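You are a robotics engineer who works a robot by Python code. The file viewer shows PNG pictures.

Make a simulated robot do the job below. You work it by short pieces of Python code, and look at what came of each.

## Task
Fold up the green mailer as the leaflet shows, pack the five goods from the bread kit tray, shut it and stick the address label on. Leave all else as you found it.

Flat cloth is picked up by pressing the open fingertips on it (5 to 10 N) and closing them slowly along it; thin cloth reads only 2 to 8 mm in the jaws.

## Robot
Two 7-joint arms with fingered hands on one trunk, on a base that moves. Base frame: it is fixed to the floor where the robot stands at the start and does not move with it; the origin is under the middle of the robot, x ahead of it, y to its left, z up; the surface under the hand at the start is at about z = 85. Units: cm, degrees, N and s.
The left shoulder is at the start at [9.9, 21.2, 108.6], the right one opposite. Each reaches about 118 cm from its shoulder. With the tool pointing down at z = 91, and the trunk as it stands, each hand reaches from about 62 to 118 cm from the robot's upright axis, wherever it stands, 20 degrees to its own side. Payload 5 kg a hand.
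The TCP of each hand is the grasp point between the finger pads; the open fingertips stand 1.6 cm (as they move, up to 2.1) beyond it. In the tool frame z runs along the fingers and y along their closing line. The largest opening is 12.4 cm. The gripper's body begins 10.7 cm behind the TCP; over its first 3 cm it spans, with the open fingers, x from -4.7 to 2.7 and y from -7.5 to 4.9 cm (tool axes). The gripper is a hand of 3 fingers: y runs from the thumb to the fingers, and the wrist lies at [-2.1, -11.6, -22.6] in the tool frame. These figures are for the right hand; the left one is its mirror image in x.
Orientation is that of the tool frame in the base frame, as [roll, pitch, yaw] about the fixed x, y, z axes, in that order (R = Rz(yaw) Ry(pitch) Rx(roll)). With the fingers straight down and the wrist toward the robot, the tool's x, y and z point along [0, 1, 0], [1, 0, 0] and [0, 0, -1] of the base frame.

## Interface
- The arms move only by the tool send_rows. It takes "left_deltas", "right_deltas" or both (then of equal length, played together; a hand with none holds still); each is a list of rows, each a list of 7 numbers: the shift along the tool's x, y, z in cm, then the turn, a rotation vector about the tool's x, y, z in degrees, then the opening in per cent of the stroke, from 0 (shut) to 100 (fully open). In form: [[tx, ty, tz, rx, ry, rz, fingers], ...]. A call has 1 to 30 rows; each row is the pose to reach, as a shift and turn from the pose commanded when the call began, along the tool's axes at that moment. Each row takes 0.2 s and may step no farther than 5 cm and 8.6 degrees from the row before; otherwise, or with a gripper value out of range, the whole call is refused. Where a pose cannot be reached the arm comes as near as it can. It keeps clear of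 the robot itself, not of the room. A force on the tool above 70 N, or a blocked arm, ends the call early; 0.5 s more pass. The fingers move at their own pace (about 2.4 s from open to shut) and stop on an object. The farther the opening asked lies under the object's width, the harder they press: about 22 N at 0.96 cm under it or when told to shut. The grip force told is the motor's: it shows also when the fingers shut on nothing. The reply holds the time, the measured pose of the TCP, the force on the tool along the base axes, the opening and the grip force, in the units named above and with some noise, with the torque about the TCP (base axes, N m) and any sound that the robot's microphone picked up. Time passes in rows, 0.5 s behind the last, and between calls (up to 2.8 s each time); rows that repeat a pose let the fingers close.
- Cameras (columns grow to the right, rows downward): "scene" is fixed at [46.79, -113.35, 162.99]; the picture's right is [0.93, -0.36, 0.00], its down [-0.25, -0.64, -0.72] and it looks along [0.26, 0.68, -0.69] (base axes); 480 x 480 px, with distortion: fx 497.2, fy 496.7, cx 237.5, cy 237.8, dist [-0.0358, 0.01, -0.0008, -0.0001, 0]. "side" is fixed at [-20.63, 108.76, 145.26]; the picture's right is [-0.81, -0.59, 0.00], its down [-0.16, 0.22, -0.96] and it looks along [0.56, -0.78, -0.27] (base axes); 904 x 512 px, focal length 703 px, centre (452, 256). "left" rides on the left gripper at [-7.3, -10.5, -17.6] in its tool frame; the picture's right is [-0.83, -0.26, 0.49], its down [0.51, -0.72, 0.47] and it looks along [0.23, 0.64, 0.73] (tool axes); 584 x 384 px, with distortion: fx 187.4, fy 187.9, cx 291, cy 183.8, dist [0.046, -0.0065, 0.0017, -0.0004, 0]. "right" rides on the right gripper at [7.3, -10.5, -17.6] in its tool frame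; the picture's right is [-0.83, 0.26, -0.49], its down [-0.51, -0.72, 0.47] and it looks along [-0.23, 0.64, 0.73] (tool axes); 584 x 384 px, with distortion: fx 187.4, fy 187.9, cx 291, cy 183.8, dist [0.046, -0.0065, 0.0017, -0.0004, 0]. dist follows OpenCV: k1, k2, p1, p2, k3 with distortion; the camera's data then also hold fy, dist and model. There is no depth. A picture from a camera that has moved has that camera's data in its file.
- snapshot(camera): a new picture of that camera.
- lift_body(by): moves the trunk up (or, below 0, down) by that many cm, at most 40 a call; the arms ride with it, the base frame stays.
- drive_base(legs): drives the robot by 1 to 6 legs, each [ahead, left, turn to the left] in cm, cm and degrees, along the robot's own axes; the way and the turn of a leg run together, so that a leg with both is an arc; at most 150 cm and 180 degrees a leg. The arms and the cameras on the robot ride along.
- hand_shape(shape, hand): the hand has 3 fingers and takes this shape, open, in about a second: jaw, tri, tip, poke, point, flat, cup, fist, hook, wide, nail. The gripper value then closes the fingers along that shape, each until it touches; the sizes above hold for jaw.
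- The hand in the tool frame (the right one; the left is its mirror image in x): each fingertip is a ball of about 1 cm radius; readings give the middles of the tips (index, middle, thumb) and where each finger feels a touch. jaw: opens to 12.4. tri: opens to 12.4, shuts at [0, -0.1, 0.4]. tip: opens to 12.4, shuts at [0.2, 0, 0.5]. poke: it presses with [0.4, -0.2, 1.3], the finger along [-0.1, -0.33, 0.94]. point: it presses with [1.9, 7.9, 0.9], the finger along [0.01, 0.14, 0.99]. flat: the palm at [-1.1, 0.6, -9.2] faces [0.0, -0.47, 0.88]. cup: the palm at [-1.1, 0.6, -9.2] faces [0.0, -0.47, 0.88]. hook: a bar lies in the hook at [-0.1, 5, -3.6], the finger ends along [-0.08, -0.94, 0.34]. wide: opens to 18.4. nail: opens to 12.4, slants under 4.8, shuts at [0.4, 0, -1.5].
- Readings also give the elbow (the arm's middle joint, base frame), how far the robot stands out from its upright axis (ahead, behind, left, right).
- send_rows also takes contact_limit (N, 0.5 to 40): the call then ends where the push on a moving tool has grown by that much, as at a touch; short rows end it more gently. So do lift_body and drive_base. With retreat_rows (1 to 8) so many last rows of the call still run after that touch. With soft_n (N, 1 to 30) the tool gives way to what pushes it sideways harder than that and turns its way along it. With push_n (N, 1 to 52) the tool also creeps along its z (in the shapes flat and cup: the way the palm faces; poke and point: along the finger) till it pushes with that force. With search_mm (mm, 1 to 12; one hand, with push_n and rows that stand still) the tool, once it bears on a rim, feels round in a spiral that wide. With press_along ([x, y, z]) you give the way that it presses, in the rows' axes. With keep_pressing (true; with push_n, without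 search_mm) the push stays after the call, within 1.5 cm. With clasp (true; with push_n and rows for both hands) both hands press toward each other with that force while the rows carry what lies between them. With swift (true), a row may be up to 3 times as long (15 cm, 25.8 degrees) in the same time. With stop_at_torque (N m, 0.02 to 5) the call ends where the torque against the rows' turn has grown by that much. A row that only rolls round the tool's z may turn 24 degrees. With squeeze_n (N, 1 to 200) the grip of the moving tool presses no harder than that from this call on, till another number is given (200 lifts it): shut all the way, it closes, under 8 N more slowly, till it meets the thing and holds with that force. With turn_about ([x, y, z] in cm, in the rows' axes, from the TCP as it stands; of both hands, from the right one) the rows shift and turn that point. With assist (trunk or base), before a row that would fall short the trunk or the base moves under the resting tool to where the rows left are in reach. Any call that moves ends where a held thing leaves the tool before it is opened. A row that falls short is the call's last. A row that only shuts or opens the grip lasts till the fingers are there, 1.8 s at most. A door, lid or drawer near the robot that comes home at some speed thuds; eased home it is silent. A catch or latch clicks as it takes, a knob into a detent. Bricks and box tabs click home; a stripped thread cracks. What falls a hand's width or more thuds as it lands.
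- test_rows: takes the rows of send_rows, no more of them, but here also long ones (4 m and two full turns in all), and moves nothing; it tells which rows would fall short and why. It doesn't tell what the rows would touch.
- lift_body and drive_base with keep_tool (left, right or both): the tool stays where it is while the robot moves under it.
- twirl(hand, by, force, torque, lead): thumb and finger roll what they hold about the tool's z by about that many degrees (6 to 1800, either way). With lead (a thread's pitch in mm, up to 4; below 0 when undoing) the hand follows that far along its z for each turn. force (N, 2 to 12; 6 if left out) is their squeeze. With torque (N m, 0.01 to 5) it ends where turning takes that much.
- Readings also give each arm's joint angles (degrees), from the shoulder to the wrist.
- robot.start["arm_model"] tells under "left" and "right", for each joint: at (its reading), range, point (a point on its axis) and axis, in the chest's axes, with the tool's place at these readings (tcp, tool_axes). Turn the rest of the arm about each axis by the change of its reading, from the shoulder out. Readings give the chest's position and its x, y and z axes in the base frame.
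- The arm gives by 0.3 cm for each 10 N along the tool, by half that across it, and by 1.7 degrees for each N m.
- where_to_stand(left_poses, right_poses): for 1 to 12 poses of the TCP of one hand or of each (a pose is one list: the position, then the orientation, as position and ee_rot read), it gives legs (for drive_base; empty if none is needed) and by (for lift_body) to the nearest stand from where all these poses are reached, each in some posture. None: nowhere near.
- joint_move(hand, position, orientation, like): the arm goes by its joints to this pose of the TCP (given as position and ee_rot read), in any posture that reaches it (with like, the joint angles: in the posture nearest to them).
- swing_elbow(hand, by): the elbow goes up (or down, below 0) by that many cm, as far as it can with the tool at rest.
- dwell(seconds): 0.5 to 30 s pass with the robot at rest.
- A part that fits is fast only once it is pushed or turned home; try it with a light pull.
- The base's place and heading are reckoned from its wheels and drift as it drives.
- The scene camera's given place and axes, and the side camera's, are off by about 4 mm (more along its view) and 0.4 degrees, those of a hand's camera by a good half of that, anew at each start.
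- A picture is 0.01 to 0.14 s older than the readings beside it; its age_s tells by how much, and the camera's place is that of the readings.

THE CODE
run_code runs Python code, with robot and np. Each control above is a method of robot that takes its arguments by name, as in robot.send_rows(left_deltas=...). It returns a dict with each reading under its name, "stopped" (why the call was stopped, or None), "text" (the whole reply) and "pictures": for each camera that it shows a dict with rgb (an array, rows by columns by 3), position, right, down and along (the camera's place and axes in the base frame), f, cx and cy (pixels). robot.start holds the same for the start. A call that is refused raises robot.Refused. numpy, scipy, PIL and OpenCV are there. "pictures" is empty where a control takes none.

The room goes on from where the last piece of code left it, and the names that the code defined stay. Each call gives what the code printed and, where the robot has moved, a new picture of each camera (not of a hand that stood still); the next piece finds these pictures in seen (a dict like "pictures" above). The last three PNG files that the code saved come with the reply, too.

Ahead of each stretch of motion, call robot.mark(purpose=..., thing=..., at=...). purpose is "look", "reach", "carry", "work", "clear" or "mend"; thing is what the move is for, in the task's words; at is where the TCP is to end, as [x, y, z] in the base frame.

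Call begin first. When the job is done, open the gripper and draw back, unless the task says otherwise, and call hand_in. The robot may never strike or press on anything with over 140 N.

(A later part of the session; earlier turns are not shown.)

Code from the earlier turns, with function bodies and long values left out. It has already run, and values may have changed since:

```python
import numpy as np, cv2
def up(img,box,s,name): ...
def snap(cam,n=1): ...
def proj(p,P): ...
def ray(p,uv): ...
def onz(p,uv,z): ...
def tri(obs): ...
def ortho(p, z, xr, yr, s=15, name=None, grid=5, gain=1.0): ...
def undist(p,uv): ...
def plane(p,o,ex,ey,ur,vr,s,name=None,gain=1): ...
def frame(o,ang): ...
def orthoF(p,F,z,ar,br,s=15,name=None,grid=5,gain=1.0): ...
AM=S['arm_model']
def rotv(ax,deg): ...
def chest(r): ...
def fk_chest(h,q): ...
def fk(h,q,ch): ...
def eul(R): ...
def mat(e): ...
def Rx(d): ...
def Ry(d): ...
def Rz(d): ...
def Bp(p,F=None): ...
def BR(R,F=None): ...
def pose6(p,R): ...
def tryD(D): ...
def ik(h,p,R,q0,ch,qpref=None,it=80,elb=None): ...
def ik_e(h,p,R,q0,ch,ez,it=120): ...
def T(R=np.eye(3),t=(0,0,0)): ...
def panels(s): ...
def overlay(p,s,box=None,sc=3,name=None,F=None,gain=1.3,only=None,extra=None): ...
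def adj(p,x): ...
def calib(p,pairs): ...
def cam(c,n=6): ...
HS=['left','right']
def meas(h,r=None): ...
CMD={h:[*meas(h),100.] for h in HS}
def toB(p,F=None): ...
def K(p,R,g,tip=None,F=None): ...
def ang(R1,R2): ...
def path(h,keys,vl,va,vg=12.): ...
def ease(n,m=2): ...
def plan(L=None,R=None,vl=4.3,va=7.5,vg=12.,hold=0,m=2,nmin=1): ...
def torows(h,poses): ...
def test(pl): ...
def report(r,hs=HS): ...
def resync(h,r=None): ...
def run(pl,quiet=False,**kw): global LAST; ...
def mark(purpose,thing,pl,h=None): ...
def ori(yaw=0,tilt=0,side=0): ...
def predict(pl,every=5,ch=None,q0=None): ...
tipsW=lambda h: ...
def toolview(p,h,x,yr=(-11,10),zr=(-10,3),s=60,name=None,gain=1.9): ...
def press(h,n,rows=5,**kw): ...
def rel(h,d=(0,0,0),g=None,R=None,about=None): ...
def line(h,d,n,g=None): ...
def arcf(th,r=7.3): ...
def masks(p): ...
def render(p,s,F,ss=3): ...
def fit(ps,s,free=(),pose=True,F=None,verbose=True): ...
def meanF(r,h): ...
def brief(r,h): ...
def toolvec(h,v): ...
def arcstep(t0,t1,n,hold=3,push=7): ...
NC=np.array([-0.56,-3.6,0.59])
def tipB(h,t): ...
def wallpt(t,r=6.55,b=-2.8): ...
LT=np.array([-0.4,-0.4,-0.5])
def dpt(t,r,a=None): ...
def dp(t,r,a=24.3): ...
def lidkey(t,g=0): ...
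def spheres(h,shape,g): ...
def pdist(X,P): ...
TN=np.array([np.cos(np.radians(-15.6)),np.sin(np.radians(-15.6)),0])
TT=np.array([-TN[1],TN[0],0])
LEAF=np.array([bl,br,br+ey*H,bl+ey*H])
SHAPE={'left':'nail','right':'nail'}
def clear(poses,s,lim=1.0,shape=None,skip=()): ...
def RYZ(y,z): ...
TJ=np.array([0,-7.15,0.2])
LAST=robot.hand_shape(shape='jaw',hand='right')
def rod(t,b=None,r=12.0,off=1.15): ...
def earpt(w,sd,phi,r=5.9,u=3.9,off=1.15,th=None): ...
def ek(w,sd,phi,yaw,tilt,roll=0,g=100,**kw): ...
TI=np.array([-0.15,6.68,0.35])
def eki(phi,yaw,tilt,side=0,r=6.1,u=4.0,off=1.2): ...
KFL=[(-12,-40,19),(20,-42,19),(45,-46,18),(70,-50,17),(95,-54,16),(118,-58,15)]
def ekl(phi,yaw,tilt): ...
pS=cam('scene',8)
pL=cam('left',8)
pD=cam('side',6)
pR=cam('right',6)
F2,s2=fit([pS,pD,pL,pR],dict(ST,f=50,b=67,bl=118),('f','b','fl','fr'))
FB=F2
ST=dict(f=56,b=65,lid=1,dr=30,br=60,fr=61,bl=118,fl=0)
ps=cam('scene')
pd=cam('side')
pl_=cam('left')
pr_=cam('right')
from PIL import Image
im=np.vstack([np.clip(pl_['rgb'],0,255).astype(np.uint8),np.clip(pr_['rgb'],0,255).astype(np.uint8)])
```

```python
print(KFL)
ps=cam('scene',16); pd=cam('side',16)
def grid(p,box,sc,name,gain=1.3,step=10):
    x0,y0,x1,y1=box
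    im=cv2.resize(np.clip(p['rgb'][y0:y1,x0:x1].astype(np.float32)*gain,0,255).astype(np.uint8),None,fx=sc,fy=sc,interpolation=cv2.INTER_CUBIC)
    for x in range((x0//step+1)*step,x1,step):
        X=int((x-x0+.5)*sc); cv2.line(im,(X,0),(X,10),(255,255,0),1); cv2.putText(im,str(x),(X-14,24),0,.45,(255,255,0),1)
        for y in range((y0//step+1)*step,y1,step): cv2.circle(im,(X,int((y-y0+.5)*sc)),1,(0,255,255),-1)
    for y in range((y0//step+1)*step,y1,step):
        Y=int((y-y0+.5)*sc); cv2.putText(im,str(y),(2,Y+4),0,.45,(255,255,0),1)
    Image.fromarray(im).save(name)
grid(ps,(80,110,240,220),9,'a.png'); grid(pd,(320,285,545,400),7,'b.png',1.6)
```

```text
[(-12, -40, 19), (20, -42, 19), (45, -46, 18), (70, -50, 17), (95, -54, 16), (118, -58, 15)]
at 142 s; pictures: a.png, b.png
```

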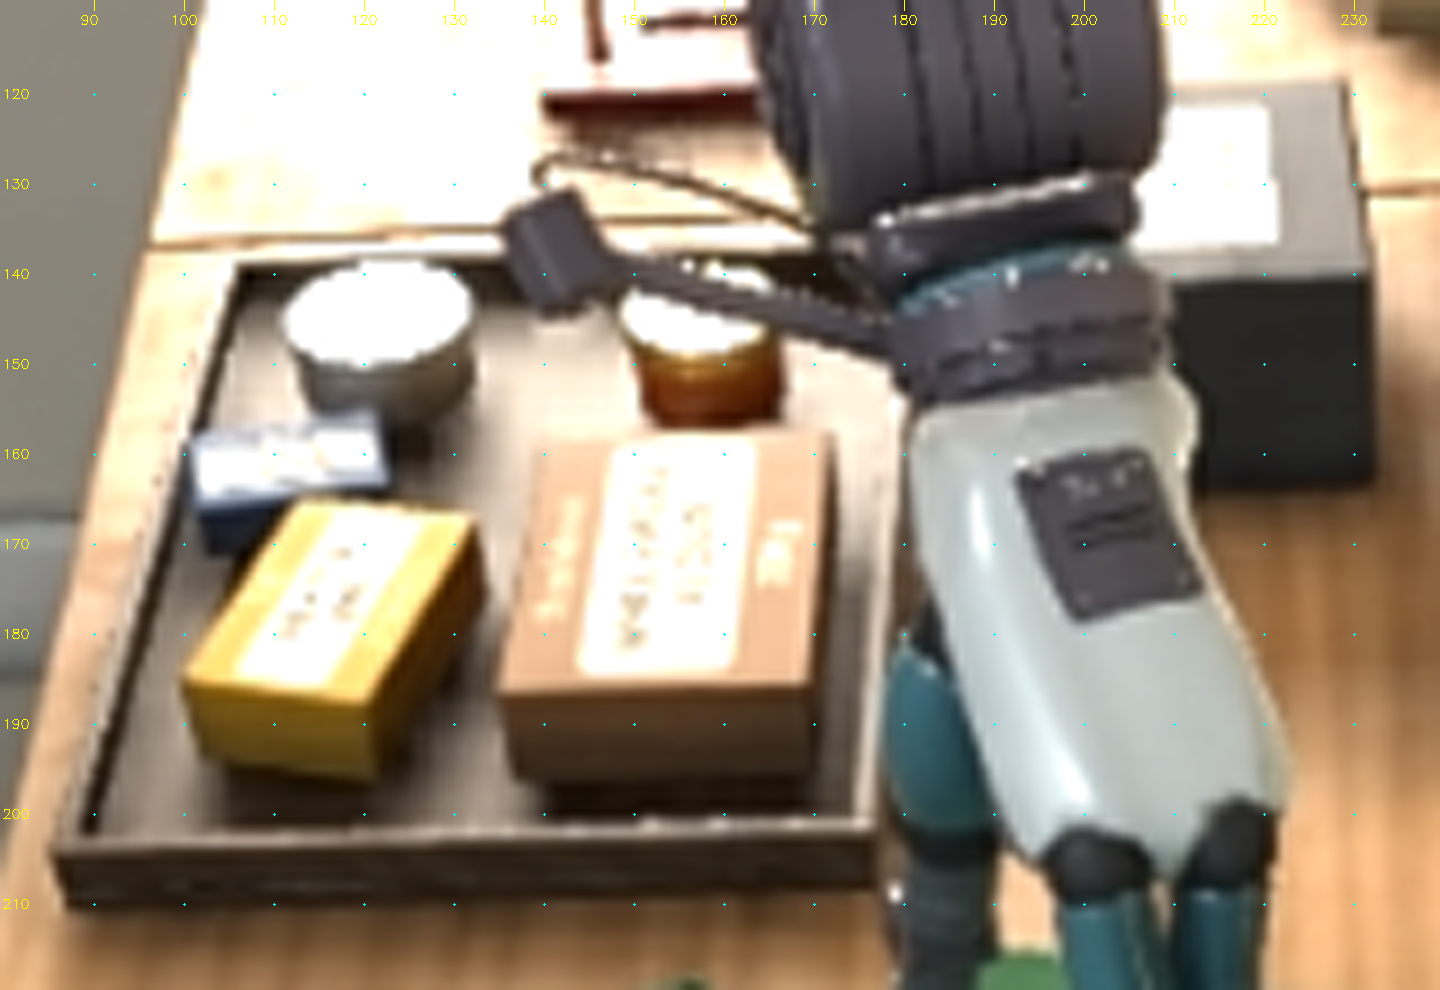

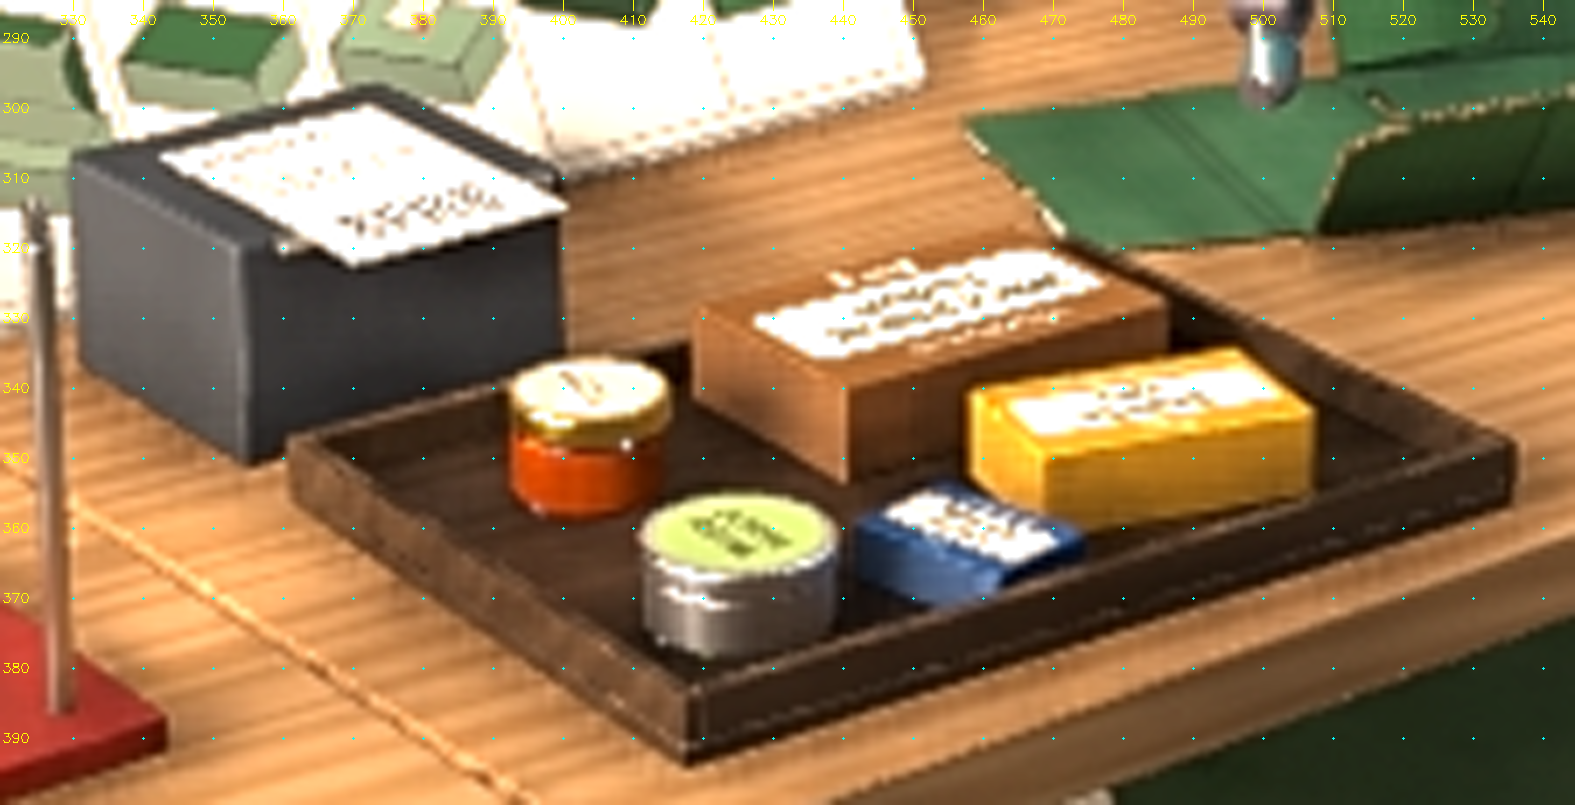

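```python
sS=lambda X,Y:np.array([80+X/9-.5,110+Y/9-.5]); sD=lambda X,Y:np.array([320+X/7-.5,285+Y/7-.5])
def t2(a,b):
    X,e=tri([(ps,sS(*a)),(pd,sD(*b))]); return X,np.abs(np.array(e)).max()
OBS={'flour':[((500,688),(1168,295)),((808,682),(1015,232)),((830,433),(693,310)),((542,438),(848,388))],
'yellow':[((183,682),(1315,410)),((368,697),(1240,347)),((478,513),(968,388)),((298,497),(1045,455))],
'blue':[((197,513),(1085,535)),((390,487),(942,482)),((378,410),(857,522)),((190,432),(1000,572))],
'tin':[((379,312),(739,533))],'jar':[((697,305),(590,391))],
'tray':[((52,848),(1518,443)),((230,255),(692,688))],
'block':[((1370,275),(375,85)),((1343,84),(72,155))],'label':[((1279,244),(372,105)),((1268,104),(160,157))]}
G={}
for k,v in OBS.items():
    P=[t2(*o) for o in v]; G[k]=np.array([p[0] for p in P]); print(k,[(p[0].round(2).tolist(),float(p[1])) for p in P])
    if len(P)==4:
        Q=G[k]; e1=(Q[1]-Q[0]+Q[2]-Q[3])/2; e2=(Q[3]-Q[0]+Q[2]-Q[1])/2
        print('   c',Q.mean(0).round(2),'e1',np.linalg.norm(e1).round(2),np.degrees(np.arctan2(e1[1],e1[0])).round(1),'e2',np.linalg.norm(e2).round(2),np.degrees(np.arctan2(e2[1],e2[0])).round(1),'box',toB(Q.mean(0)).round(1))
for k,w in [('tin',196),('jar',160)]:
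    d=(G[k][0]-pd['position'])@pd['along']; print(k,'dia',w/7/703*d, toB(G[k][0]).round(1))
zt=G['tray'][:,2].mean()
TRAY=np.array([G['tray'][0],onz(ps,sS(878,820),zt)[0],onz(pd,sD(288,437),zt)[0],G['tray'][1]]); print(TRAY.round(1),[toB(p).round(1) for p in TRAY])
zb=G['block'][:,2].mean()
BLOCK=np.array([onz(pd,sD(562,178),zb)[0],G['block'][0],G['block'][1],onz(pd,sD(245,250),zb)[0]]); print(BLOCK.round(1),[toB(p).round(1) for p in BLOCK])
zl=G['label'][:,2].mean()
LAB=np.array([onz(pd,sD(568,207),zl)[0],G['label'][0],G['label'][1],onz(pd,sD(357,267),zl)[0]]); print(LAB.round(1))
print(AM['left']['range'],AM['right']['range'])
```

```text
flour [([58.06, -13.22, 89.06], 0.1), ([65.84, -15.75, 88.8], 0.7), ([69.75, -4.06, 88.75], 0.1), ([61.8, -1.53, 88.88], 0.1)]
   c [63.86 -8.64 88.87] e1 8.26 -17.8 e2 12.3 71.9 box [-19.3  36.4   3.9]
yellow [([50.09, -9.1, 88.5], 0.0), ([54.6, -11.84, 88.62], 0.5), ([59.3, -4.21, 88.6], 0.1), ([54.62, -1.49, 88.54], 0.0)]
   c [54.65 -6.66 88.56] e1 5.35 -30.7 e2 8.91 58.8 box [-27.9  32.5   3.6]
blue [([51.85, 0.45, 87.42], 0.1), ([57.37, -0.23, 87.41], 0.1), ([57.71, 3.63, 87.51], 0.3), ([52.24, 4.27, 87.64], 0.3)]
   c [54.79  2.03 87.49] e1 5.54 -6.8 e2 3.86 84.6 box [-33.   39.5   2.5]
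tin [([58.71, 7.74, 88.33], 0.0)]
jar [([67.66, 3.5, 89.06], 0.0)]
tray [([45.61, -13.35, 87.13], 0.3), ([55.09, 14.45, 87.22], 0.1)]
block [([85.5, -6.88, 92.25], 0.1), ([88.62, 3.95, 92.18], 0.4)]
label [([83.52, -4.64, 92.51], 0.3), ([85.78, 2.95, 92.5], 0.0)]
tin dia 5.5211484481339514 [-33.3  46.4   3.3]
jar dia 4.772716572810585 [-23.6  48.4   4.1]
[[ 45.6 -13.3  87.1]
 [ 66.6 -20.   87.2]
 [ 75.7   8.1  87.2]
 [ 55.1  14.5  87.2]] [array([-31.1,  21.7,   2.1]), array([-10.3,  29. ,   2.2]), array([-19.9,  56.9,   2.2]), array([-40.2,  49.6,   2.2])]
[[74.7 -3.6 92.2]
 [85.5 -6.9 92.3]
 [88.6  3.9 92.2]
 [78.3  6.9 92.2]] [array([-13.7,  46.9,   7.2]), array([-3.1, 50.8,  7.3]), array([-7.1, 61.3,  7.2]), array([-17.1,  57.5,   7.2])]
[[72.3 -1.1 92.5]
 [83.5 -4.6 92.5]
 [85.8  2.9 92.5]
 [74.1  6.5 92.5]]
[[-66.0, 170.0], [-23.0, 147.0], [-147.0, 147.0], [2.0, 144.0], [-164.0, 164.0], [-115.0, 115.0], [-172.0, 172.0]] [[-66.0, 170.0], [-23.0, 147.0], [-147.0, 147.0], [2.0, 144.0], [-164.0, 164.0], [-115.0, 115.0], [-172.0, 172.0]]
at 142 s; pictures: none, as the robot has not moved
```

```python
TRAYT=TRAY.copy(); TRAYT[:,2]=87.2
GOODT=np.array([[49,-11,89.1],[66.3,-16.3,89.1],[72,6,89.1],[55,12,89.1]])
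def armclear(h,pts,s=None,lim=3):
    e,w=pts[3],pts[5]; d=(e-w)/np.linalg.norm(e-w)
    X=np.array([w+d*t for t in (0,6,12,18,24,32,40)]+[e]); rr=np.array([5.5,5,6.5,7.5,7.5,6,6,7.5])
    D={'tray':pdist(X,TRAYT),'goods':pdist(X,GOODT),'block':pdist(X,BLOCK)-.3,'leaf':pdist(X,LEAF)-1,
       'table':np.linalg.norm(np.c_[np.maximum(0,43.5-X@TN),np.maximum(0,-67-X@TT),np.maximum(0,X[:,2]-85)],axis=1),
       'pins':np.min([np.linalg.norm(np.c_[X[:,:2]-c,np.maximum(0,X[:,2]-100.7)],axis=1) for c in ([69.1,24],[79.7,20.9],[73,38],[84,35])],axis=0)}
    if s:
        Xb=(X-FB['o'])@FB['R']
        for k,P in panels(s).items(): D[k]=pdist(Xb,P)
    return ' '.join(f'{h[0]}.arm{(d-rr).argmin()}/{k}:{(d-rr).min():.1f}' for k,d in D.items() if (d-rr).min()<lim),X,rr
def check(pl,s,every=1,lim=1.0,shape=None,skip=(),q0=None,showq=4):
    ch=chest(LAST); n=len(next(iter(pl.values()))); q={h:np.array(q0[h] if q0 and h in q0 else LAST[h+'_joint angles']) for h in HS}
    for i in range(n):
        poses={h:(pl[h][i] if h in pl else tuple(CMD[h])) for h in HS}; S=s(i) if callable(s) else s; msg=''; XX={}
        for h in HS:
            q[h],ep,er,pts=ik(h,poses[h][0],poses[h][1],q[h],ch,it=15); m,X,rr=armclear(h,pts,S); XX[h]=(X,rr)
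            if h in pl:
                msg+=f' {h[0]}{toB(poses[h][0]).round(1)} g{poses[h][2]:.0f} '+m+(' IKERR' if ep>.5 or er>2 else '')
                if i%showq==0 or i==n-1: msg+=f' q{q[h].round(0).astype(int).tolist()} elb{toB(pts[3]).round(0)}'
                nn,Xs,rs=spheres(h,(shape or SHAPE)[h],poses[h][2]); Xw=poses[h][0]+Xs@poses[h][1].T
                for k,P in (('tray',TRAYT),('goods',GOODT),('block',BLOCK)):
                    d=pdist(Xw,P)-rs
                    if d.min()<2 and k not in skip: msg+=f' {nn[d.argmin()]}/{k}:{d.min():.1f}'
        d=(np.linalg.norm(XX['left'][0][:,None]-XX['right'][0][None],axis=2)-XX['left'][1][:,None]-XX['right'][1][None]).min()
        if d<5: msg+=f' ARMS {d:.1f}'
        c=' '.join(x for x in clear(poses,S,lim,shape,skip).split() if x[0] in [h[0] for h in pl] or '/r.' in x)
        if i%every==0 or i==n-1: print(i,msg,'|',c)
    return q
ST=dict(f=56,b=65,lid=1,dr=30,br=60,fr=61,bl=58,fl=0)
for k in KFL:
    kk=ekl(*k); print(k,toB(kk[0]+kk[1]@TJ).round(1),toB(kk[0]+kk[1]@TI).round(1),clear({'left':kk},dict(ST,fl=max(0,k[0]))))
print(np.degrees(np.arctan2(*(FB['R'].T@CMD['left'][1])[[1,0],1])), tipB('left',TJ),tipB('left',TI))
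```

```text
(-12, -40, 19) [-12.3  17.6   1.9] [-2.4  9.   6.2] l.th2/fl:0.5 l.thtip/table:0.9
(20, -42, 19) [-9.5 18.1  3.8] [0.2 9.2 8.2] l.th1/fl:-0.3
(45, -46, 18) [-7.3 17.2  5.3] [1.8 7.6 9.4] l.th1/fl:-0.0
(70, -50, 17) [-5.7 15.1  6.4] [ 2.7  4.9 10.3] l.thtip/fl:0.1
(95, -54, 16) [-5.  12.5  6.8] [ 2.8  1.6 10.5] l.thtip/fl:0.0
(118, -58, 15) [-5.2 10.1  6.7] [ 1.8 -1.4 10.1] l.thtip/fl:0.0
-43.05904053025867 [-4.96977436 19.78966666  5.08066569] [ 4.99095235 10.28855102  6.43219263]
at 142 s; pictures: none, as the robot has not moved
```

```python
Ka=[K((-6.5,22.6,5.5),ori(-42,15),100,tip=TJ),K((-11.5,22.9,4.4),ori(-40,19),100,tip=TJ),K((-13.1,20.2,2.7),ori(-40,20),100,tip=TJ),K((-12.3,18.0,2.2),ori(-40,20),100,tip=TJ)]
Kb=[ekl(*k) for k in KFL[1:]]
plA=plan(L=Ka+Kb,vl=2.2,va=5,hold=1)
def sA(i):
    p,R,g=plA['left'][i]; t=toB(p+R@TJ); v=Ry(-56)@(t-np.array([-7.9,0,.15])); phi=np.degrees(np.arctan2(v[2],v[1]-11.9))+11
    return dict(ST,bl=118 if i<1 else 58,fl=max(0,phi) if i>len(plA['left'])*.4 else 0)
qA=check(plA,sA,lim=1.2)
```

```text
0  l[ 0.4 15.1  6.2] g100  q[36, 75, -55, 123, 60, -31, 15] elb[-34.  61.  39.] | l.idxtip/bl:0.1
1  l[ 0.2 16.   6.7] g100  | 
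2  l[-0.4 17.2  7.3] g100  | 
3  l[-2.  18.2  7.5] g100  | 
4  l[-4.  18.4  7.3] g100  q[12, 85, -42, 132, 8, -19, 58] elb[-39.  64.  45.] | 
5  l[-6.1 18.6  7. ] g100  | 
6  l[-7.5 17.5  6.1] g100  | 
7  l[-8.  15.7  5.3] g100  | 
8  l[-7.3 13.8  4.8] g100  q[7, 78, -42, 134, -6, -25, 65] elb[-40.  63.  39.] | l.th1/fl:0.7
9  l[-5.4 13.7  5.7] g100  | l.th1/fl:-0.6
10  l[-3.7 13.4  6.8] g100  | l.th1/fl:-0.4
11  l[-2.4 12.1  7.8] g100  | l.th1/fl:-0.2
12  l[-1.4 10.4  8.5] g100  q[36, 75, -59, 130, 34, -24, 30] elb[-34.  61.  39.] | l.thtip/fl:0.0
13  l[-1.   8.3  8.9] g100  | l.thtip/fl:0.0
14  l[-1.   6.2  9. ] g100  | l.thtip/fl:0.0
15  l[-1.3  4.9  8.9] g100  | l.thtip/fl:0.0
16  l[-1.5  4.2  8.7] g100  q[46, 68, -66, 128, 47, -30, 16] elb[-29.  58.  36.] | l.thtip/fl:0.0
17  l[-1.5  4.2  8.7] g100  q[46, 68, -66, 128, 47, -30, 16] elb[-29.  58.  36.] | l.thtip/fl:0.0
at 142 s; pictures: none, as the robot has not moved
```

```python
def ekl2(phi,yaw,tilt,r=6.4,u=3.7): return K(earpt('f',1,phi,off=1.15+np.interp(phi,[0,90],[0.45,0]),r=r,u=u),ori(yaw,tilt),100,tip=TJ)
Ka=[K((-6.5,22.6,5.5),ori(-46,12),100,tip=TJ),K((-11.3,22.9,4.4),ori(-50,13),100,tip=TJ),K((-13.0,20.4,2.6),ori(-52,14),100,tip=TJ),K((-12.2,18.4,2.2),ori(-52,14),100,tip=TJ)]
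Kb=[ekl2(*k) for k in [(20,-52,14),(45,-53,14),(70,-54,14),(95,-55,14),(120,-56,14)]]
plA=plan(L=Ka+Kb,vl=2.0,va=5,hold=1)
qA=check(plA,sA,lim=1.2,showq=2); test(plA)
```

```text
0  l[ 0.3 15.2  6.2] g100  q[36, 75, -55, 123, 60, -31, 15] elb[-34.  61.  39.] | l.idxtip/bl:0.2
1  l[-0.1 16.1  6.6] g100  | 
2  l[-1.1 17.4  7.1] g100  q[30, 80, -53, 127, 45, -25, 23] elb[-37.  63.  42.] | 
3  l[-2.9 17.6  7.1] g100  | 
4  l[-4.8 17.6  6.8] g100  q[26, 84, -53, 130, 38, -20, 26] elb[-38.  63.  45.] | 
5  l[-6.7 17.6  6.3] g100  | 
6  l[-8.1 16.7  5.4] g100  q[22, 84, -53, 132, 30, -16, 31] elb[-39.  64.  45.] | 
7  l[-8.8 15.1  4.6] g100  | 
8  l[-8.3 13.3  4.2] g100  q[22, 79, -54, 132, 28, -21, 30] elb[-38.  63.  41.] | l.th1/fl:0.6
9  l[-6.6 13.   4.7] g100  | l.th1/fl:-0.8
10  l[-4.9 13.   5.7] g100  q[29, 78, -56, 130, 39, -22, 23] elb[-36.  62.  40.] | l.th1/fl:-0.6
11  l[-3.4 12.3  6.7] g100  | l.th1/fl:-0.4
12  l[-2.2 11.2  7.6] g100  q[36, 75, -58, 128, 48, -26, 15] elb[-34.  61.  39.] | l.th1/fl:-0.1
13  l[-1.3  9.6  8.3] g100  | l.thtip/fl:0.1
14  l[-0.7  7.8  8.7] g100  q[39, 70, -58, 128, 49, -31, 14] elb[-32.  59.  37.] | l.thtip/fl:0.1
15  l[-0.7  5.9  8.7] g100  | l.thtip/fl:0.1
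16  l[-0.9  4.6  8.7] g100  q[40, 66, -58, 128, 47, -34, 15] elb[-30.  58.  34.] | l.thtip/fl:0.1
17  l[-1.   4.   8.6] g100  | l.thtip/fl:0.1
18  l[-1.   4.   8.6] g100  q[40, 65, -58, 128, 46, -35, 15] elb[-30.  57.  33.] | l.thtip/fl:0.1
n 19 test: every row is in reach
left fingertips at the last pose, as now bent (base frame): [[58.7, -52.0, 94.9], [60.4, -43.6, 99.1], [59.4, -38.3, 91.7]]
at 142 s; pictures: scene, side
```

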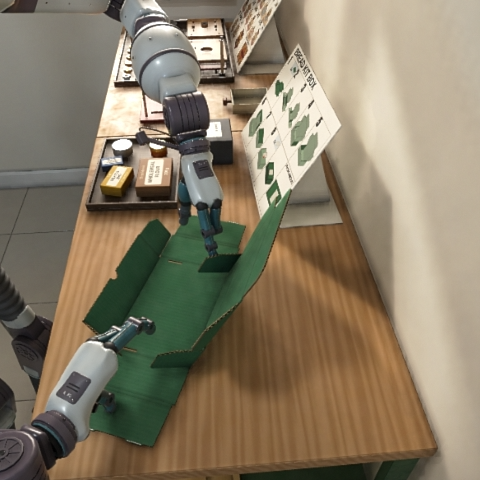

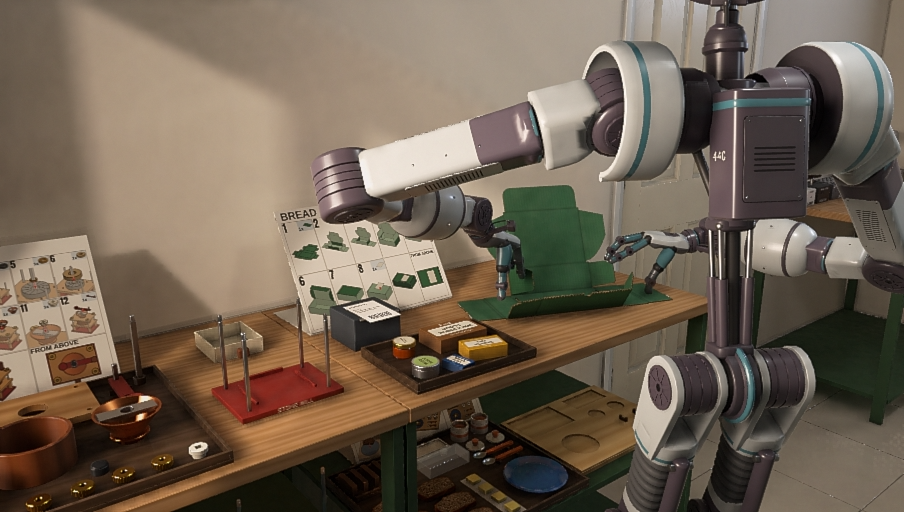

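```python
mark('work','left front ear of the mailer',plA,'left'); r=run(plA)
```

```text
t 146.5 stopped: None
left tcp [-1.08  4.22  8.65] lag [-0.04  0.24  0.09] 0.4 F [0.3 0.7 0.4] w 11.44 gf 0.0 elb [-30.  58.  34.] q [40, 66, -59, 128, 47, -34, 15]
   tips [[0.05, 6.85, 0.34], [1.31, -0.44, -5.69], [-0.02, -7.1, 0.18]] box [[2.69, -1.34, 10.01], [-1.01, 6.47, 14.06], [-4.89, 9.9, 6.72]]
right tcp [ -1.09 -18.29   5.99] lag [0.11 0.08 0.08] 0.5 F [-0.4  1.9 14. ] w 11.88 gf 0.0 elb [-45. -58.  18.] q [26, 43, -35, 100, 120, -55, -81]
   tips [[0.83, 6.94, 0.51], [-1.52, 7.18, 0.56], [0.03, -7.0, 0.13]] box [[-0.8, -12.63, 10.1], [1.55, -12.87, 10.21], [-2.17, -23.43, 1.35]]
   >> left_touch: [-, -, [-0.77, -6.72, 0.51]]
   >> right_still pressing with: 14
   >> right_touch: [-, -, [0.61, -8.32, 0.4]]
   >> left joints allow a turn about the tool's z of: [240.0, -100.0]
at 146 s; pictures: scene, left, side
```

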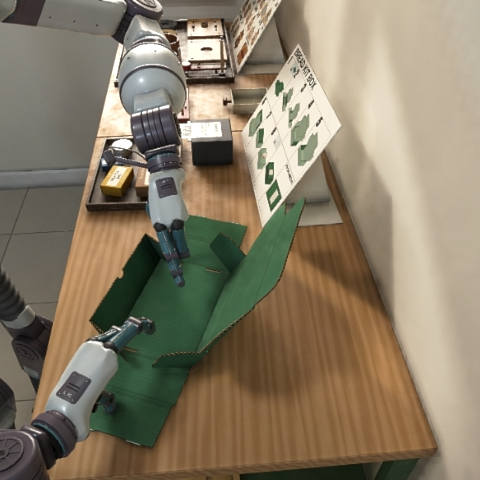

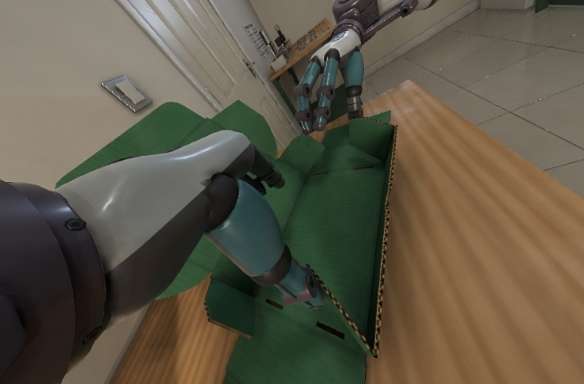

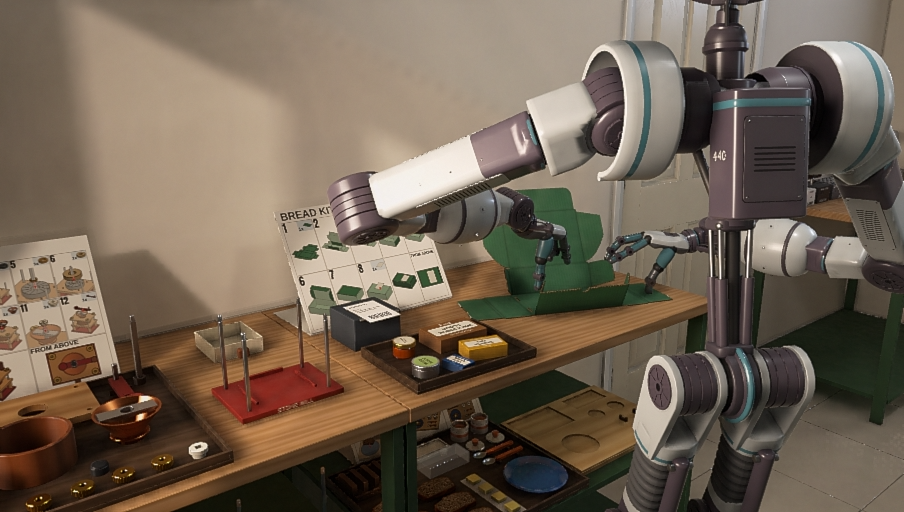

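```python
ps=cam('scene'); pd=cam('side'); pl_=cam('left'); pr_=cam('right')
F2,s2=fit([ps,pd,pl_],dict(ST,fl=118),free=('f','b','bl','br','fr','dr','lid'))
a=overlay(ps,s2,(70,180,330,460),4,F=F2); Image.fromarray(a).save('a.png')
overlay(pl_,s2,(40,60,480,384),3,'b.png',F=F2,gain=1.8)
```

```text
shift [ 0.06 -0.23] turn -0.21 {'f': np.float64(68.0), 'b': np.float64(61.0), 'bl': np.float64(65.1), 'br': np.float64(63.2), 'fr': np.float64(59.4), 'dr': np.float64(25.4), 'lid': np.float64(-0.1)} cost 1169
at 149 s; pictures: a.png, b.png
```

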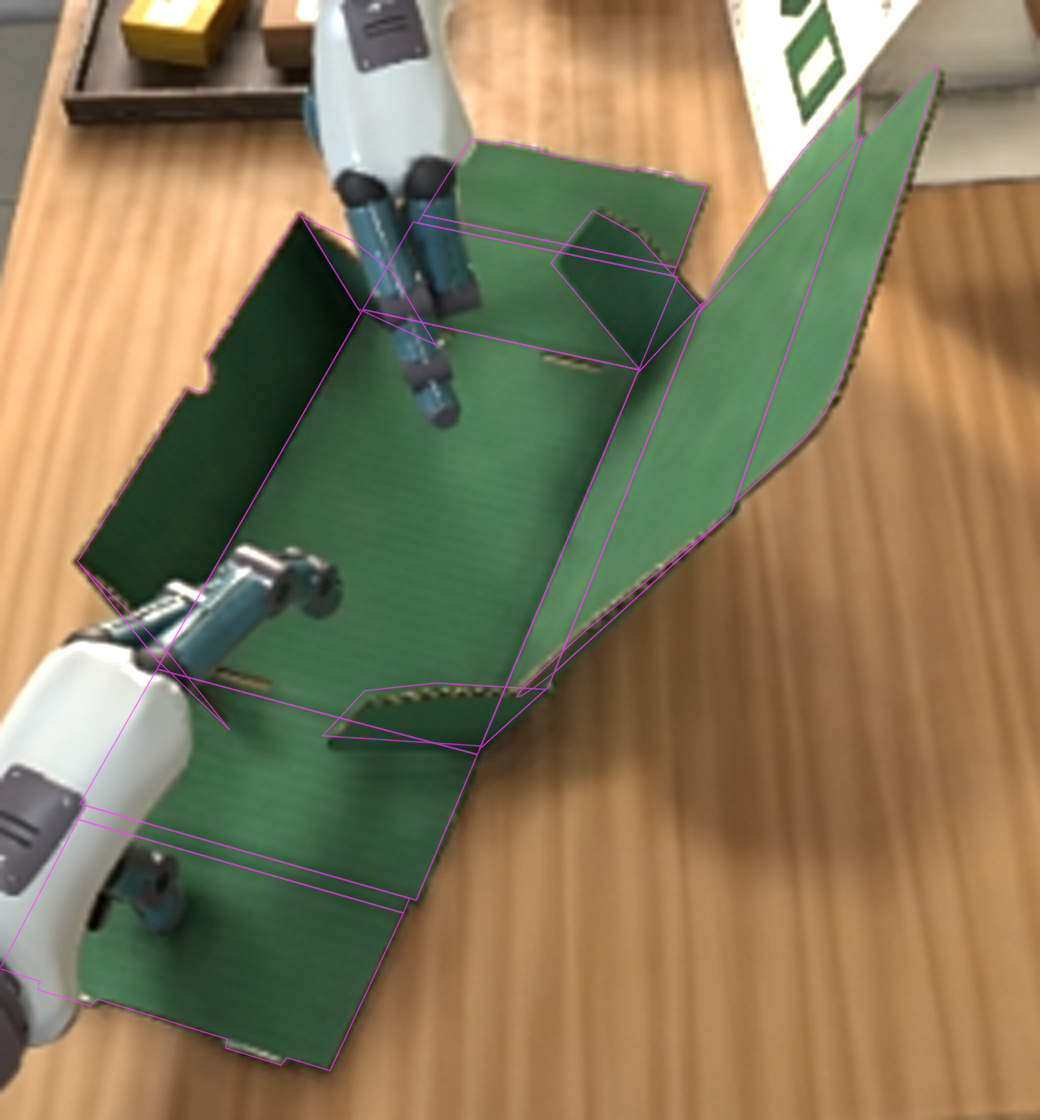

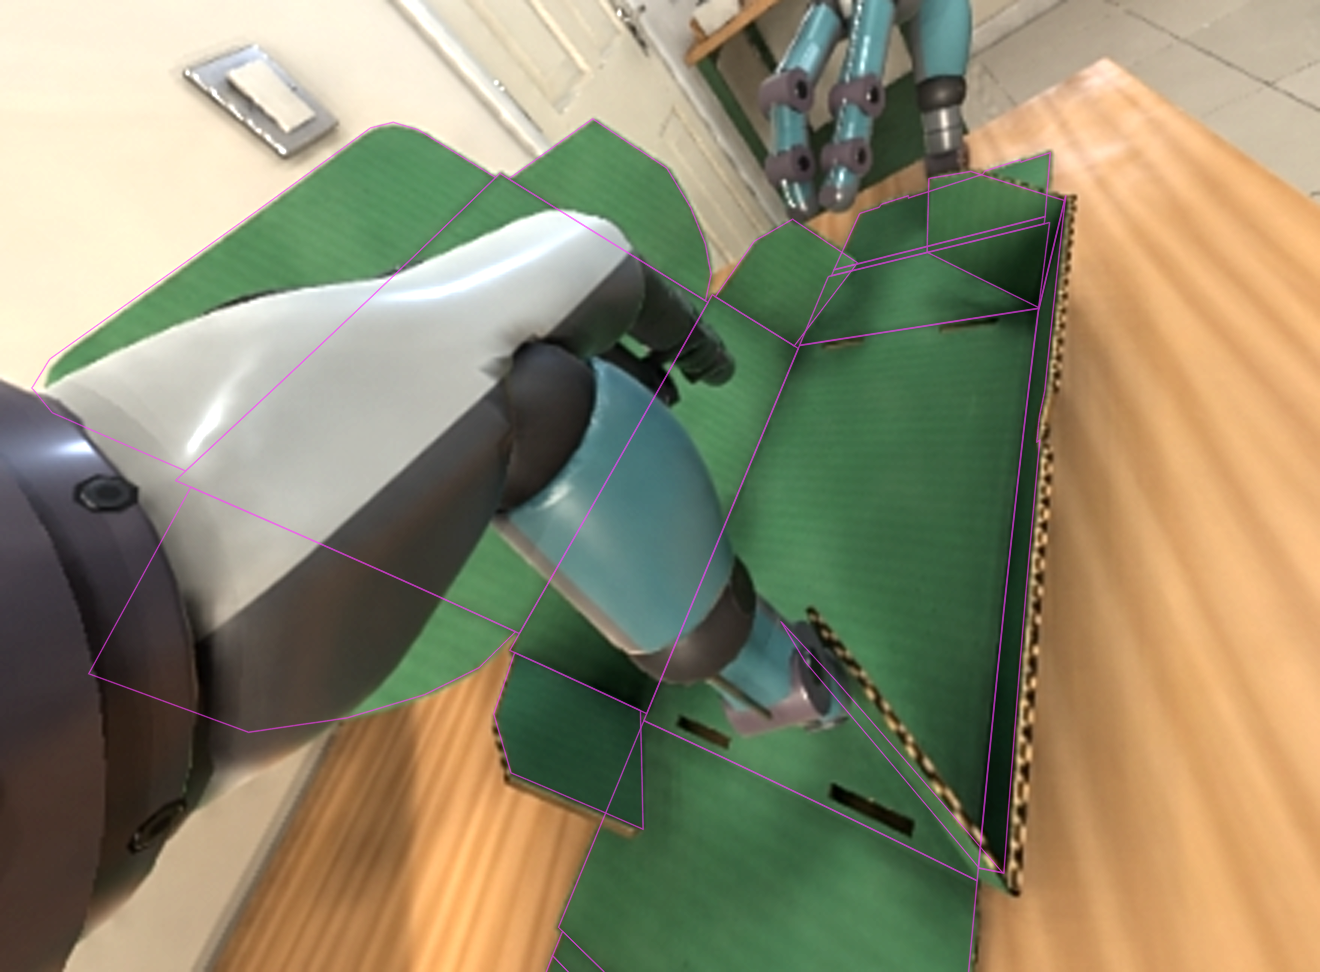

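```python
FB=F2; ST=dict(f=66,b=61,lid=0,dr=26,br=62,fr=60,bl=64,fl=60)
RH=ori(-56,14)
KL=[rel('left',(1.6,-0.3,1.6),g=92),K((0.6,3.2,9.2),RH,55),K((0.2,2.8,4.5),RH,15,tip=LT),K((0,2.5,1.6),RH,0,tip=LT)]
plB=plan(L=KL,vl=2.5,vg=8.5,hold=2,m=1)
check(plB,lambda i:dict(ST,fl=120 if i<2 else 60),every=2,lim=1.5)
mark('reach','base of the mailer, to hold it down',plB,'left'); r=run(plB)
r=press('left',34,rows=6,keep_pressing=True,press_along=toolvec('left',(0,0,-1)))
```

```text
0  l[-0.3  4.1  9.4] g97  q[42, 65, -58, 127, 48, -35, 15] elb[-30.  57.  34.] | l.thtip/fl:0.2
2  l[ 0.5  3.6 10. ] g80  | 
4  l[0.6 3.3 9.5] g63  q[43, 64, -59, 126, 49, -36, 14] elb[-29.  57.  33.] | 
6  l[0.6 3.1 8.6] g46  | 
8  l[0.8 2.8 6.4] g29  q[41, 62, -60, 124, 46, -34, 14] elb[-29.  56.  32.] | 
10  l[0.8 2.6 3.7] g13  | 
12  l[0.6 2.3 1.2] g0  q[38, 59, -61, 120, 42, -31, 13] elb[-29.  55.  29.] | l.th1/base:1.2 l.th1/table:1.4
14  l[0.6 2.3 1.2] g0  q[38, 59, -61, 120, 42, -31, 13] elb[-29.  55.  29.] | l.th1/base:1.2 l.th1/table:1.4
t 152.6 stopped: None
left tcp [0.43 2.46 1.22] lag [-0.19  0.16  0.01] 0.2 F [-0.8  0.8  0.3] w 0.0 gf 0.0 elb [-30.  54.  29.] q [37, 60, -60, 120, 42, -31, 13]
   tips [[-0.71, 0.75, -1.37], [1.31, -0.44, -5.69], [-0.24, -1.34, -1.58]] box [[0.06, 1.74, 2.73], [0.48, 4.7, 6.63], [-0.72, 3.72, 2.42]]
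right tcp [ -0.94 -18.06   6.06] lag [0.26 0.1  0.15] 0.5 F [ 0.3  1.8 12.6] w 11.88 gf 0.0 elb [-44. -58.  18.] q [27, 43, -35, 100, 120, -55, -81]
   tips [[0.83, 6.94, 0.51], [-1.52, 7.18, 0.56], [0.14, -7.08, 0.15]] box [[-0.66, -12.39, 10.17], [1.69, -12.63, 10.28], [-2.11, -23.22, 1.36]]
   >> left_mean force: [-0.07, 0.22, -0.14]
   >> right_mean force: [1.09, 1.29, 14.44]
   >> right_still pressing with: 14
   >> right_touch: [-, -, [0.57, -8.36, 0.49]]
   >> left joints allow a turn about the tool's z of: [240.0, -160.0]
t 154.3 stopped: None
left tcp [ 0.13  2.49 -0.17] lag [-0.13  0.12  1.04] 0.0 F [-4.   1.5 35.2] w 0.0 gf 22.6 elb [-29.  54.  28.] q [37, 58, -61, 119, 42, -32, 12]
   tips [[-0.67, 0.55, -1.66], [1.15, -0.27, -6.94], [-0.1, -0.83, -1.64]] box [[-0.34, 1.96, 1.57], [0.06, 4.59, 6.55], [-0.61, 3.4, 1.25]]
right tcp [ -1.16 -18.12   5.93] lag [0.05 0.04 0.02] 0.4 F [ 2.5  1.7 15.9] w 11.88 gf 0.0 elb [-44. -58.  19.] q [26, 43, -35, 100, 120, -56, -81]
   tips [[0.83, 6.94, 0.51], [-1.52, 7.18, 0.56], [-0.12, -6.91, 0.09]] box [[-0.87, -12.45, 10.03], [1.47, -12.69, 10.14], [-2.06, -23.26, 1.39]]
   >> left_mean force: [0.19, 1.82, 17.01]
   >> left_still pressing with: 34
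   >> left_touch: [-, -, [0.32, -3.5, -1.39]]
   >> right_mean force: [1.08, 1.13, 13.83]
   >> right_still pressing with: 14
   >> right_touch: [-, -, [0.38, -8.18, 0.51]]
   >> left joints allow a turn about the tool's z of: [240.0, -160.0]
at 154 s; pictures: scene, left, side
```

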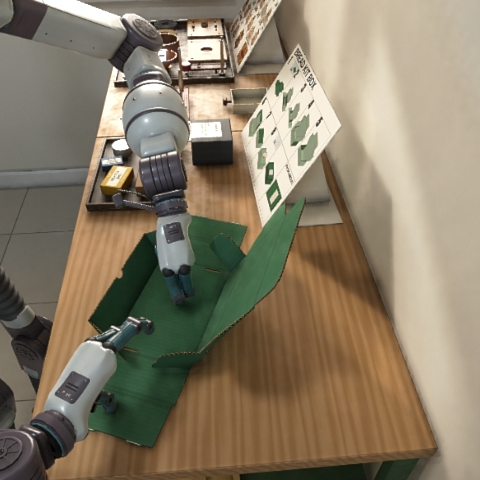

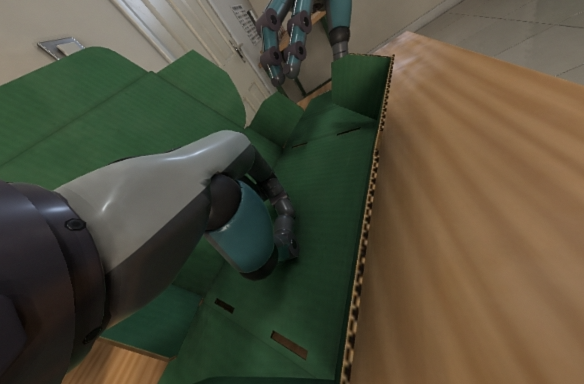

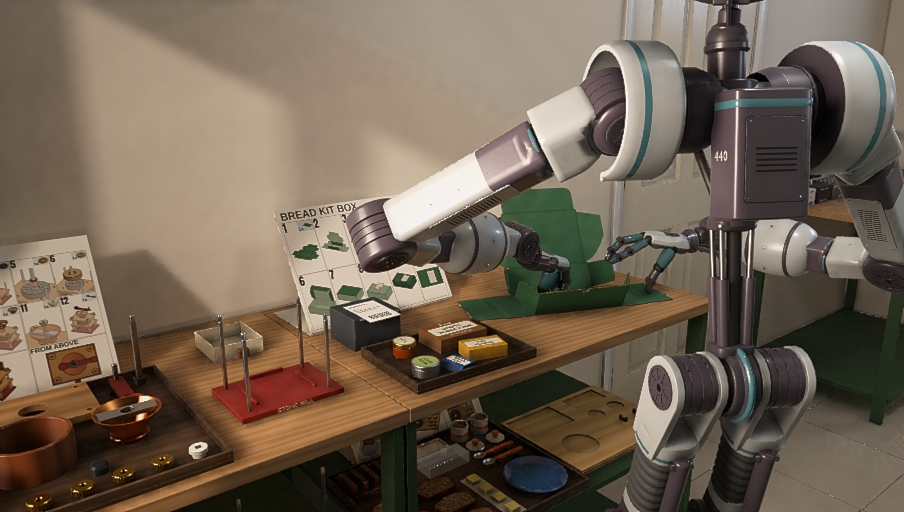

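```python
ps=cam('scene'); pd=cam('side'); pl_=cam('left'); pr_=cam('right')
F2,s2=fit([ps,pd,pl_,pr_],ST,free=('f','b','bl','br','fr','fl'))
FB=F2; ST={k:round(float(v),1) for k,v in s2.items()}
overlay(pr_,ST,(130,110,420,384),4,'b.png',gain=1.8)
RN=ori(33,19); b0=-23.2
KR=[K((-3.6,-24.2,3.2),ori(70,38),85,tip=TJ),K((-8.6,-24.2,2.2),ori(42,25),52,tip=NC),K((-8.7,b0,0.6),RN,47,tip=NC)]
plC=plan(R=KR,vl=2.5,vg=7,va=6,hold=2,m=1)
check(plC,ST,lim=1.5,shape={'left':'nail','right':'nail'},showq=3);
```

```text
shift [0.07 0.1 ] turn -0.05 {'f': np.float64(67.3), 'b': np.float64(61.0), 'bl': np.float64(64.2), 'br': np.float64(61.9), 'fr': np.float64(59.7), 'fl': np.float64(72.2)} cost 1830
0  r[ -1.3 -18.4   6.5] g97  q[26, 44, -35, 102, 119, -53, -79] elb[-45. -58.  19.] | r.thtip/ir:0.7 r.thtip/table:1.0
1  r[ -1.5 -18.7   7.5] g90  | 
2  r[ -1.8 -19.1   7.8] g84  | 
3  r[ -2.5 -19.6   7.5] g77  q[21, 51, -35, 112, 110, -37, -67] elb[-49. -62.  22.] | 
4  r[ -3.6 -20.2   7. ] g71  | 
5  r[ -4.8 -20.9   6.3] g64  | 
6  r[ -5.9 -21.4   5.5] g59  q[19, 60, -42, 122, 73, -19, -26] elb[-53. -66.  27.] | 
7  r[ -6.6 -21.7   4.7] g54  | 
8  r[ -6.7 -21.7   3.9] g51  | 
9  r[ -6.5 -21.3   2.9] g48  q[6, 47, -28, 127, 36, -38, 3] elb[-57. -59.  18.] | r.idx2/fr:1.4 r.thtip/table:1.1
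10  r[ -6.3 -21.    2.3] g47  | r.idx2/fr:1.2 r.thtip/table:0.8
11  r[ -6.3 -21.    2.3] g47  | r.idx2/fr:1.2 r.thtip/table:0.8
12  r[ -6.3 -21.    2.3] g47  q[6, 45, -28, 127, 33, -42, 6] elb[-57. -57.  17.] | r.idx2/fr:1.2 r.thtip/table:0.8
at 157 s; pictures: b.png
```

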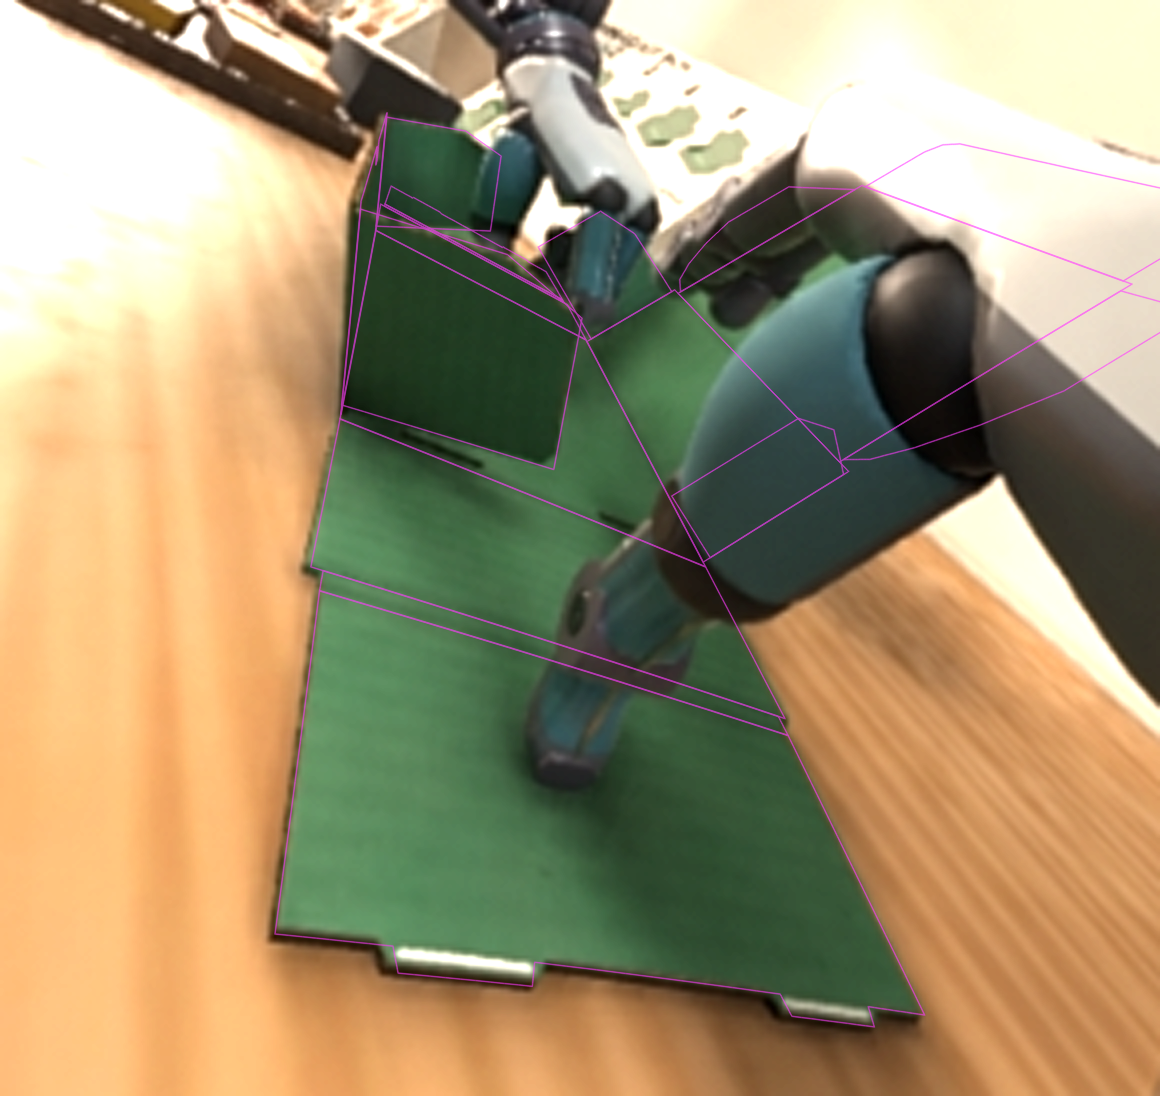

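```python
b0=-23.8
KR=[K((-3.6,-24.4,3.2),ori(70,38),85,tip=TJ),K((-8.6,-24.6,2.2),ori(42,25),52,tip=NC),K((-8.7,b0,0.6),RN,47,tip=NC),K((-8.4,b0,-0.22),RN,47,tip=NC)]
robot.mark(purpose='reach',thing='right side wall of the mailer',at=[round(float(x),1) for x in KR[-1][0]])
r=robot.hand_shape(shape='nail',hand='right'); LAST=r; SHAPE['right']='nail'; resync('right'); CMD['right'][2]=100.
report(r,['right'])
plC=plan(R=KR,vl=2.5,vg=7,va=6,hold=1,m=2); r=run(plC,quiet=True); brief(r,'right'); print('NC',tipB('right',NC).round(2))
plD=plan(R=[K((-6.85,b0,-0.22),RN,47,tip=NC)],vl=0.3,hold=2,m=0)
mark('work','right side wall of the mailer',plD); r=run(plD); print('NC',tipB('right',NC).round(2))
pr_=cam('right'); overlay(pr_,ST,(200,170,400,340),6,'b.png',gain=1.5)
```

```text
t 157.8 stopped: None
right tcp [ -1.18 -18.67   6.28] lag [-0.06 -0.26  0.52] 0.0 F [-1.5 -5.4 19.9] w 11.75 gf 0.0 elb [-44. -58.  19.] q [27, 44, -35, 100, 119, -55, -80]
   tips [[-0.04, 7.12, 0.26], [-1.27, -0.29, -5.52], [0.01, -7.01, 0.27]] box [[-0.03, -13.1, 10.58], [-0.64, -22.56, 10.37], [-2.21, -23.82, 1.64]]
   >> left_still pressing with: 34
   >> left_touch: [-, -, [0.29, -3.44, -1.32]]
   >> right_touch: [-, -, [0.5, -8.02, 1.1]]
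right tcp [ -5.94 -21.17   1.56] F [-2.4 -1.5  9.3] mean None idx [-3.07, -19.31, 3.61] thumb [-9.27, -23.23, 1.05] touch [None, None, [-0.41, -3.43, 0.37]] w 5.72  []
NC [ -8.32 -23.33  -0.26]
t 162.7 stopped: None
left tcp [ 0.1   2.38 -0.15] lag [-0.08  0.1   1.06] 0.5 F [-2.4  1.5 33.3] w 0.0 gf 22.0 elb [-30.  54.  28.] q [37, 58, -61, 119, 42, -32, 12]
   tips [[-0.67, 0.55, -1.66], [1.17, -0.3, -6.9], [-0.1, -0.83, -1.64]] box [[-0.38, 1.86, 1.58], [-0.02, 4.51, 6.52], [-0.65, 3.29, 1.26]]
right tcp [ -4.82 -21.3    1.96] lag [-0.36  0.28  0.45] 2.0 F [-9.   1.6 18.8] w 5.78 gf 0.0 elb [-56. -56.  16.] q [7, 43, -26, 124, 37, -41, 2]
   tips [[0.06, 3.92, -0.74], [-1.32, -0.42, -5.67], [0.37, -4.05, -0.83]] box [[-1.93, -19.45, 3.99], [-5.98, -23.81, 7.1], [-8.48, -23.18, 1.37]]
   >> left_mean force: [-0.84, 3.48, 33.18]
   >> left_still pressing with: 34
   >> left_touch: [-, -, [0.26, -3.56, -1.3]]
   >> right_mean force: [-6.6, 6.72, 17.96]
   >> right_touch: [-, -, [-0.07, -3.73, 0.57]]
   >> right joints allow a turn about the tool's z of: [60.0, -260.0]
NC [ -7.23 -23.45   0.16]
at 163 s; pictures: scene, right, side, b.png
```

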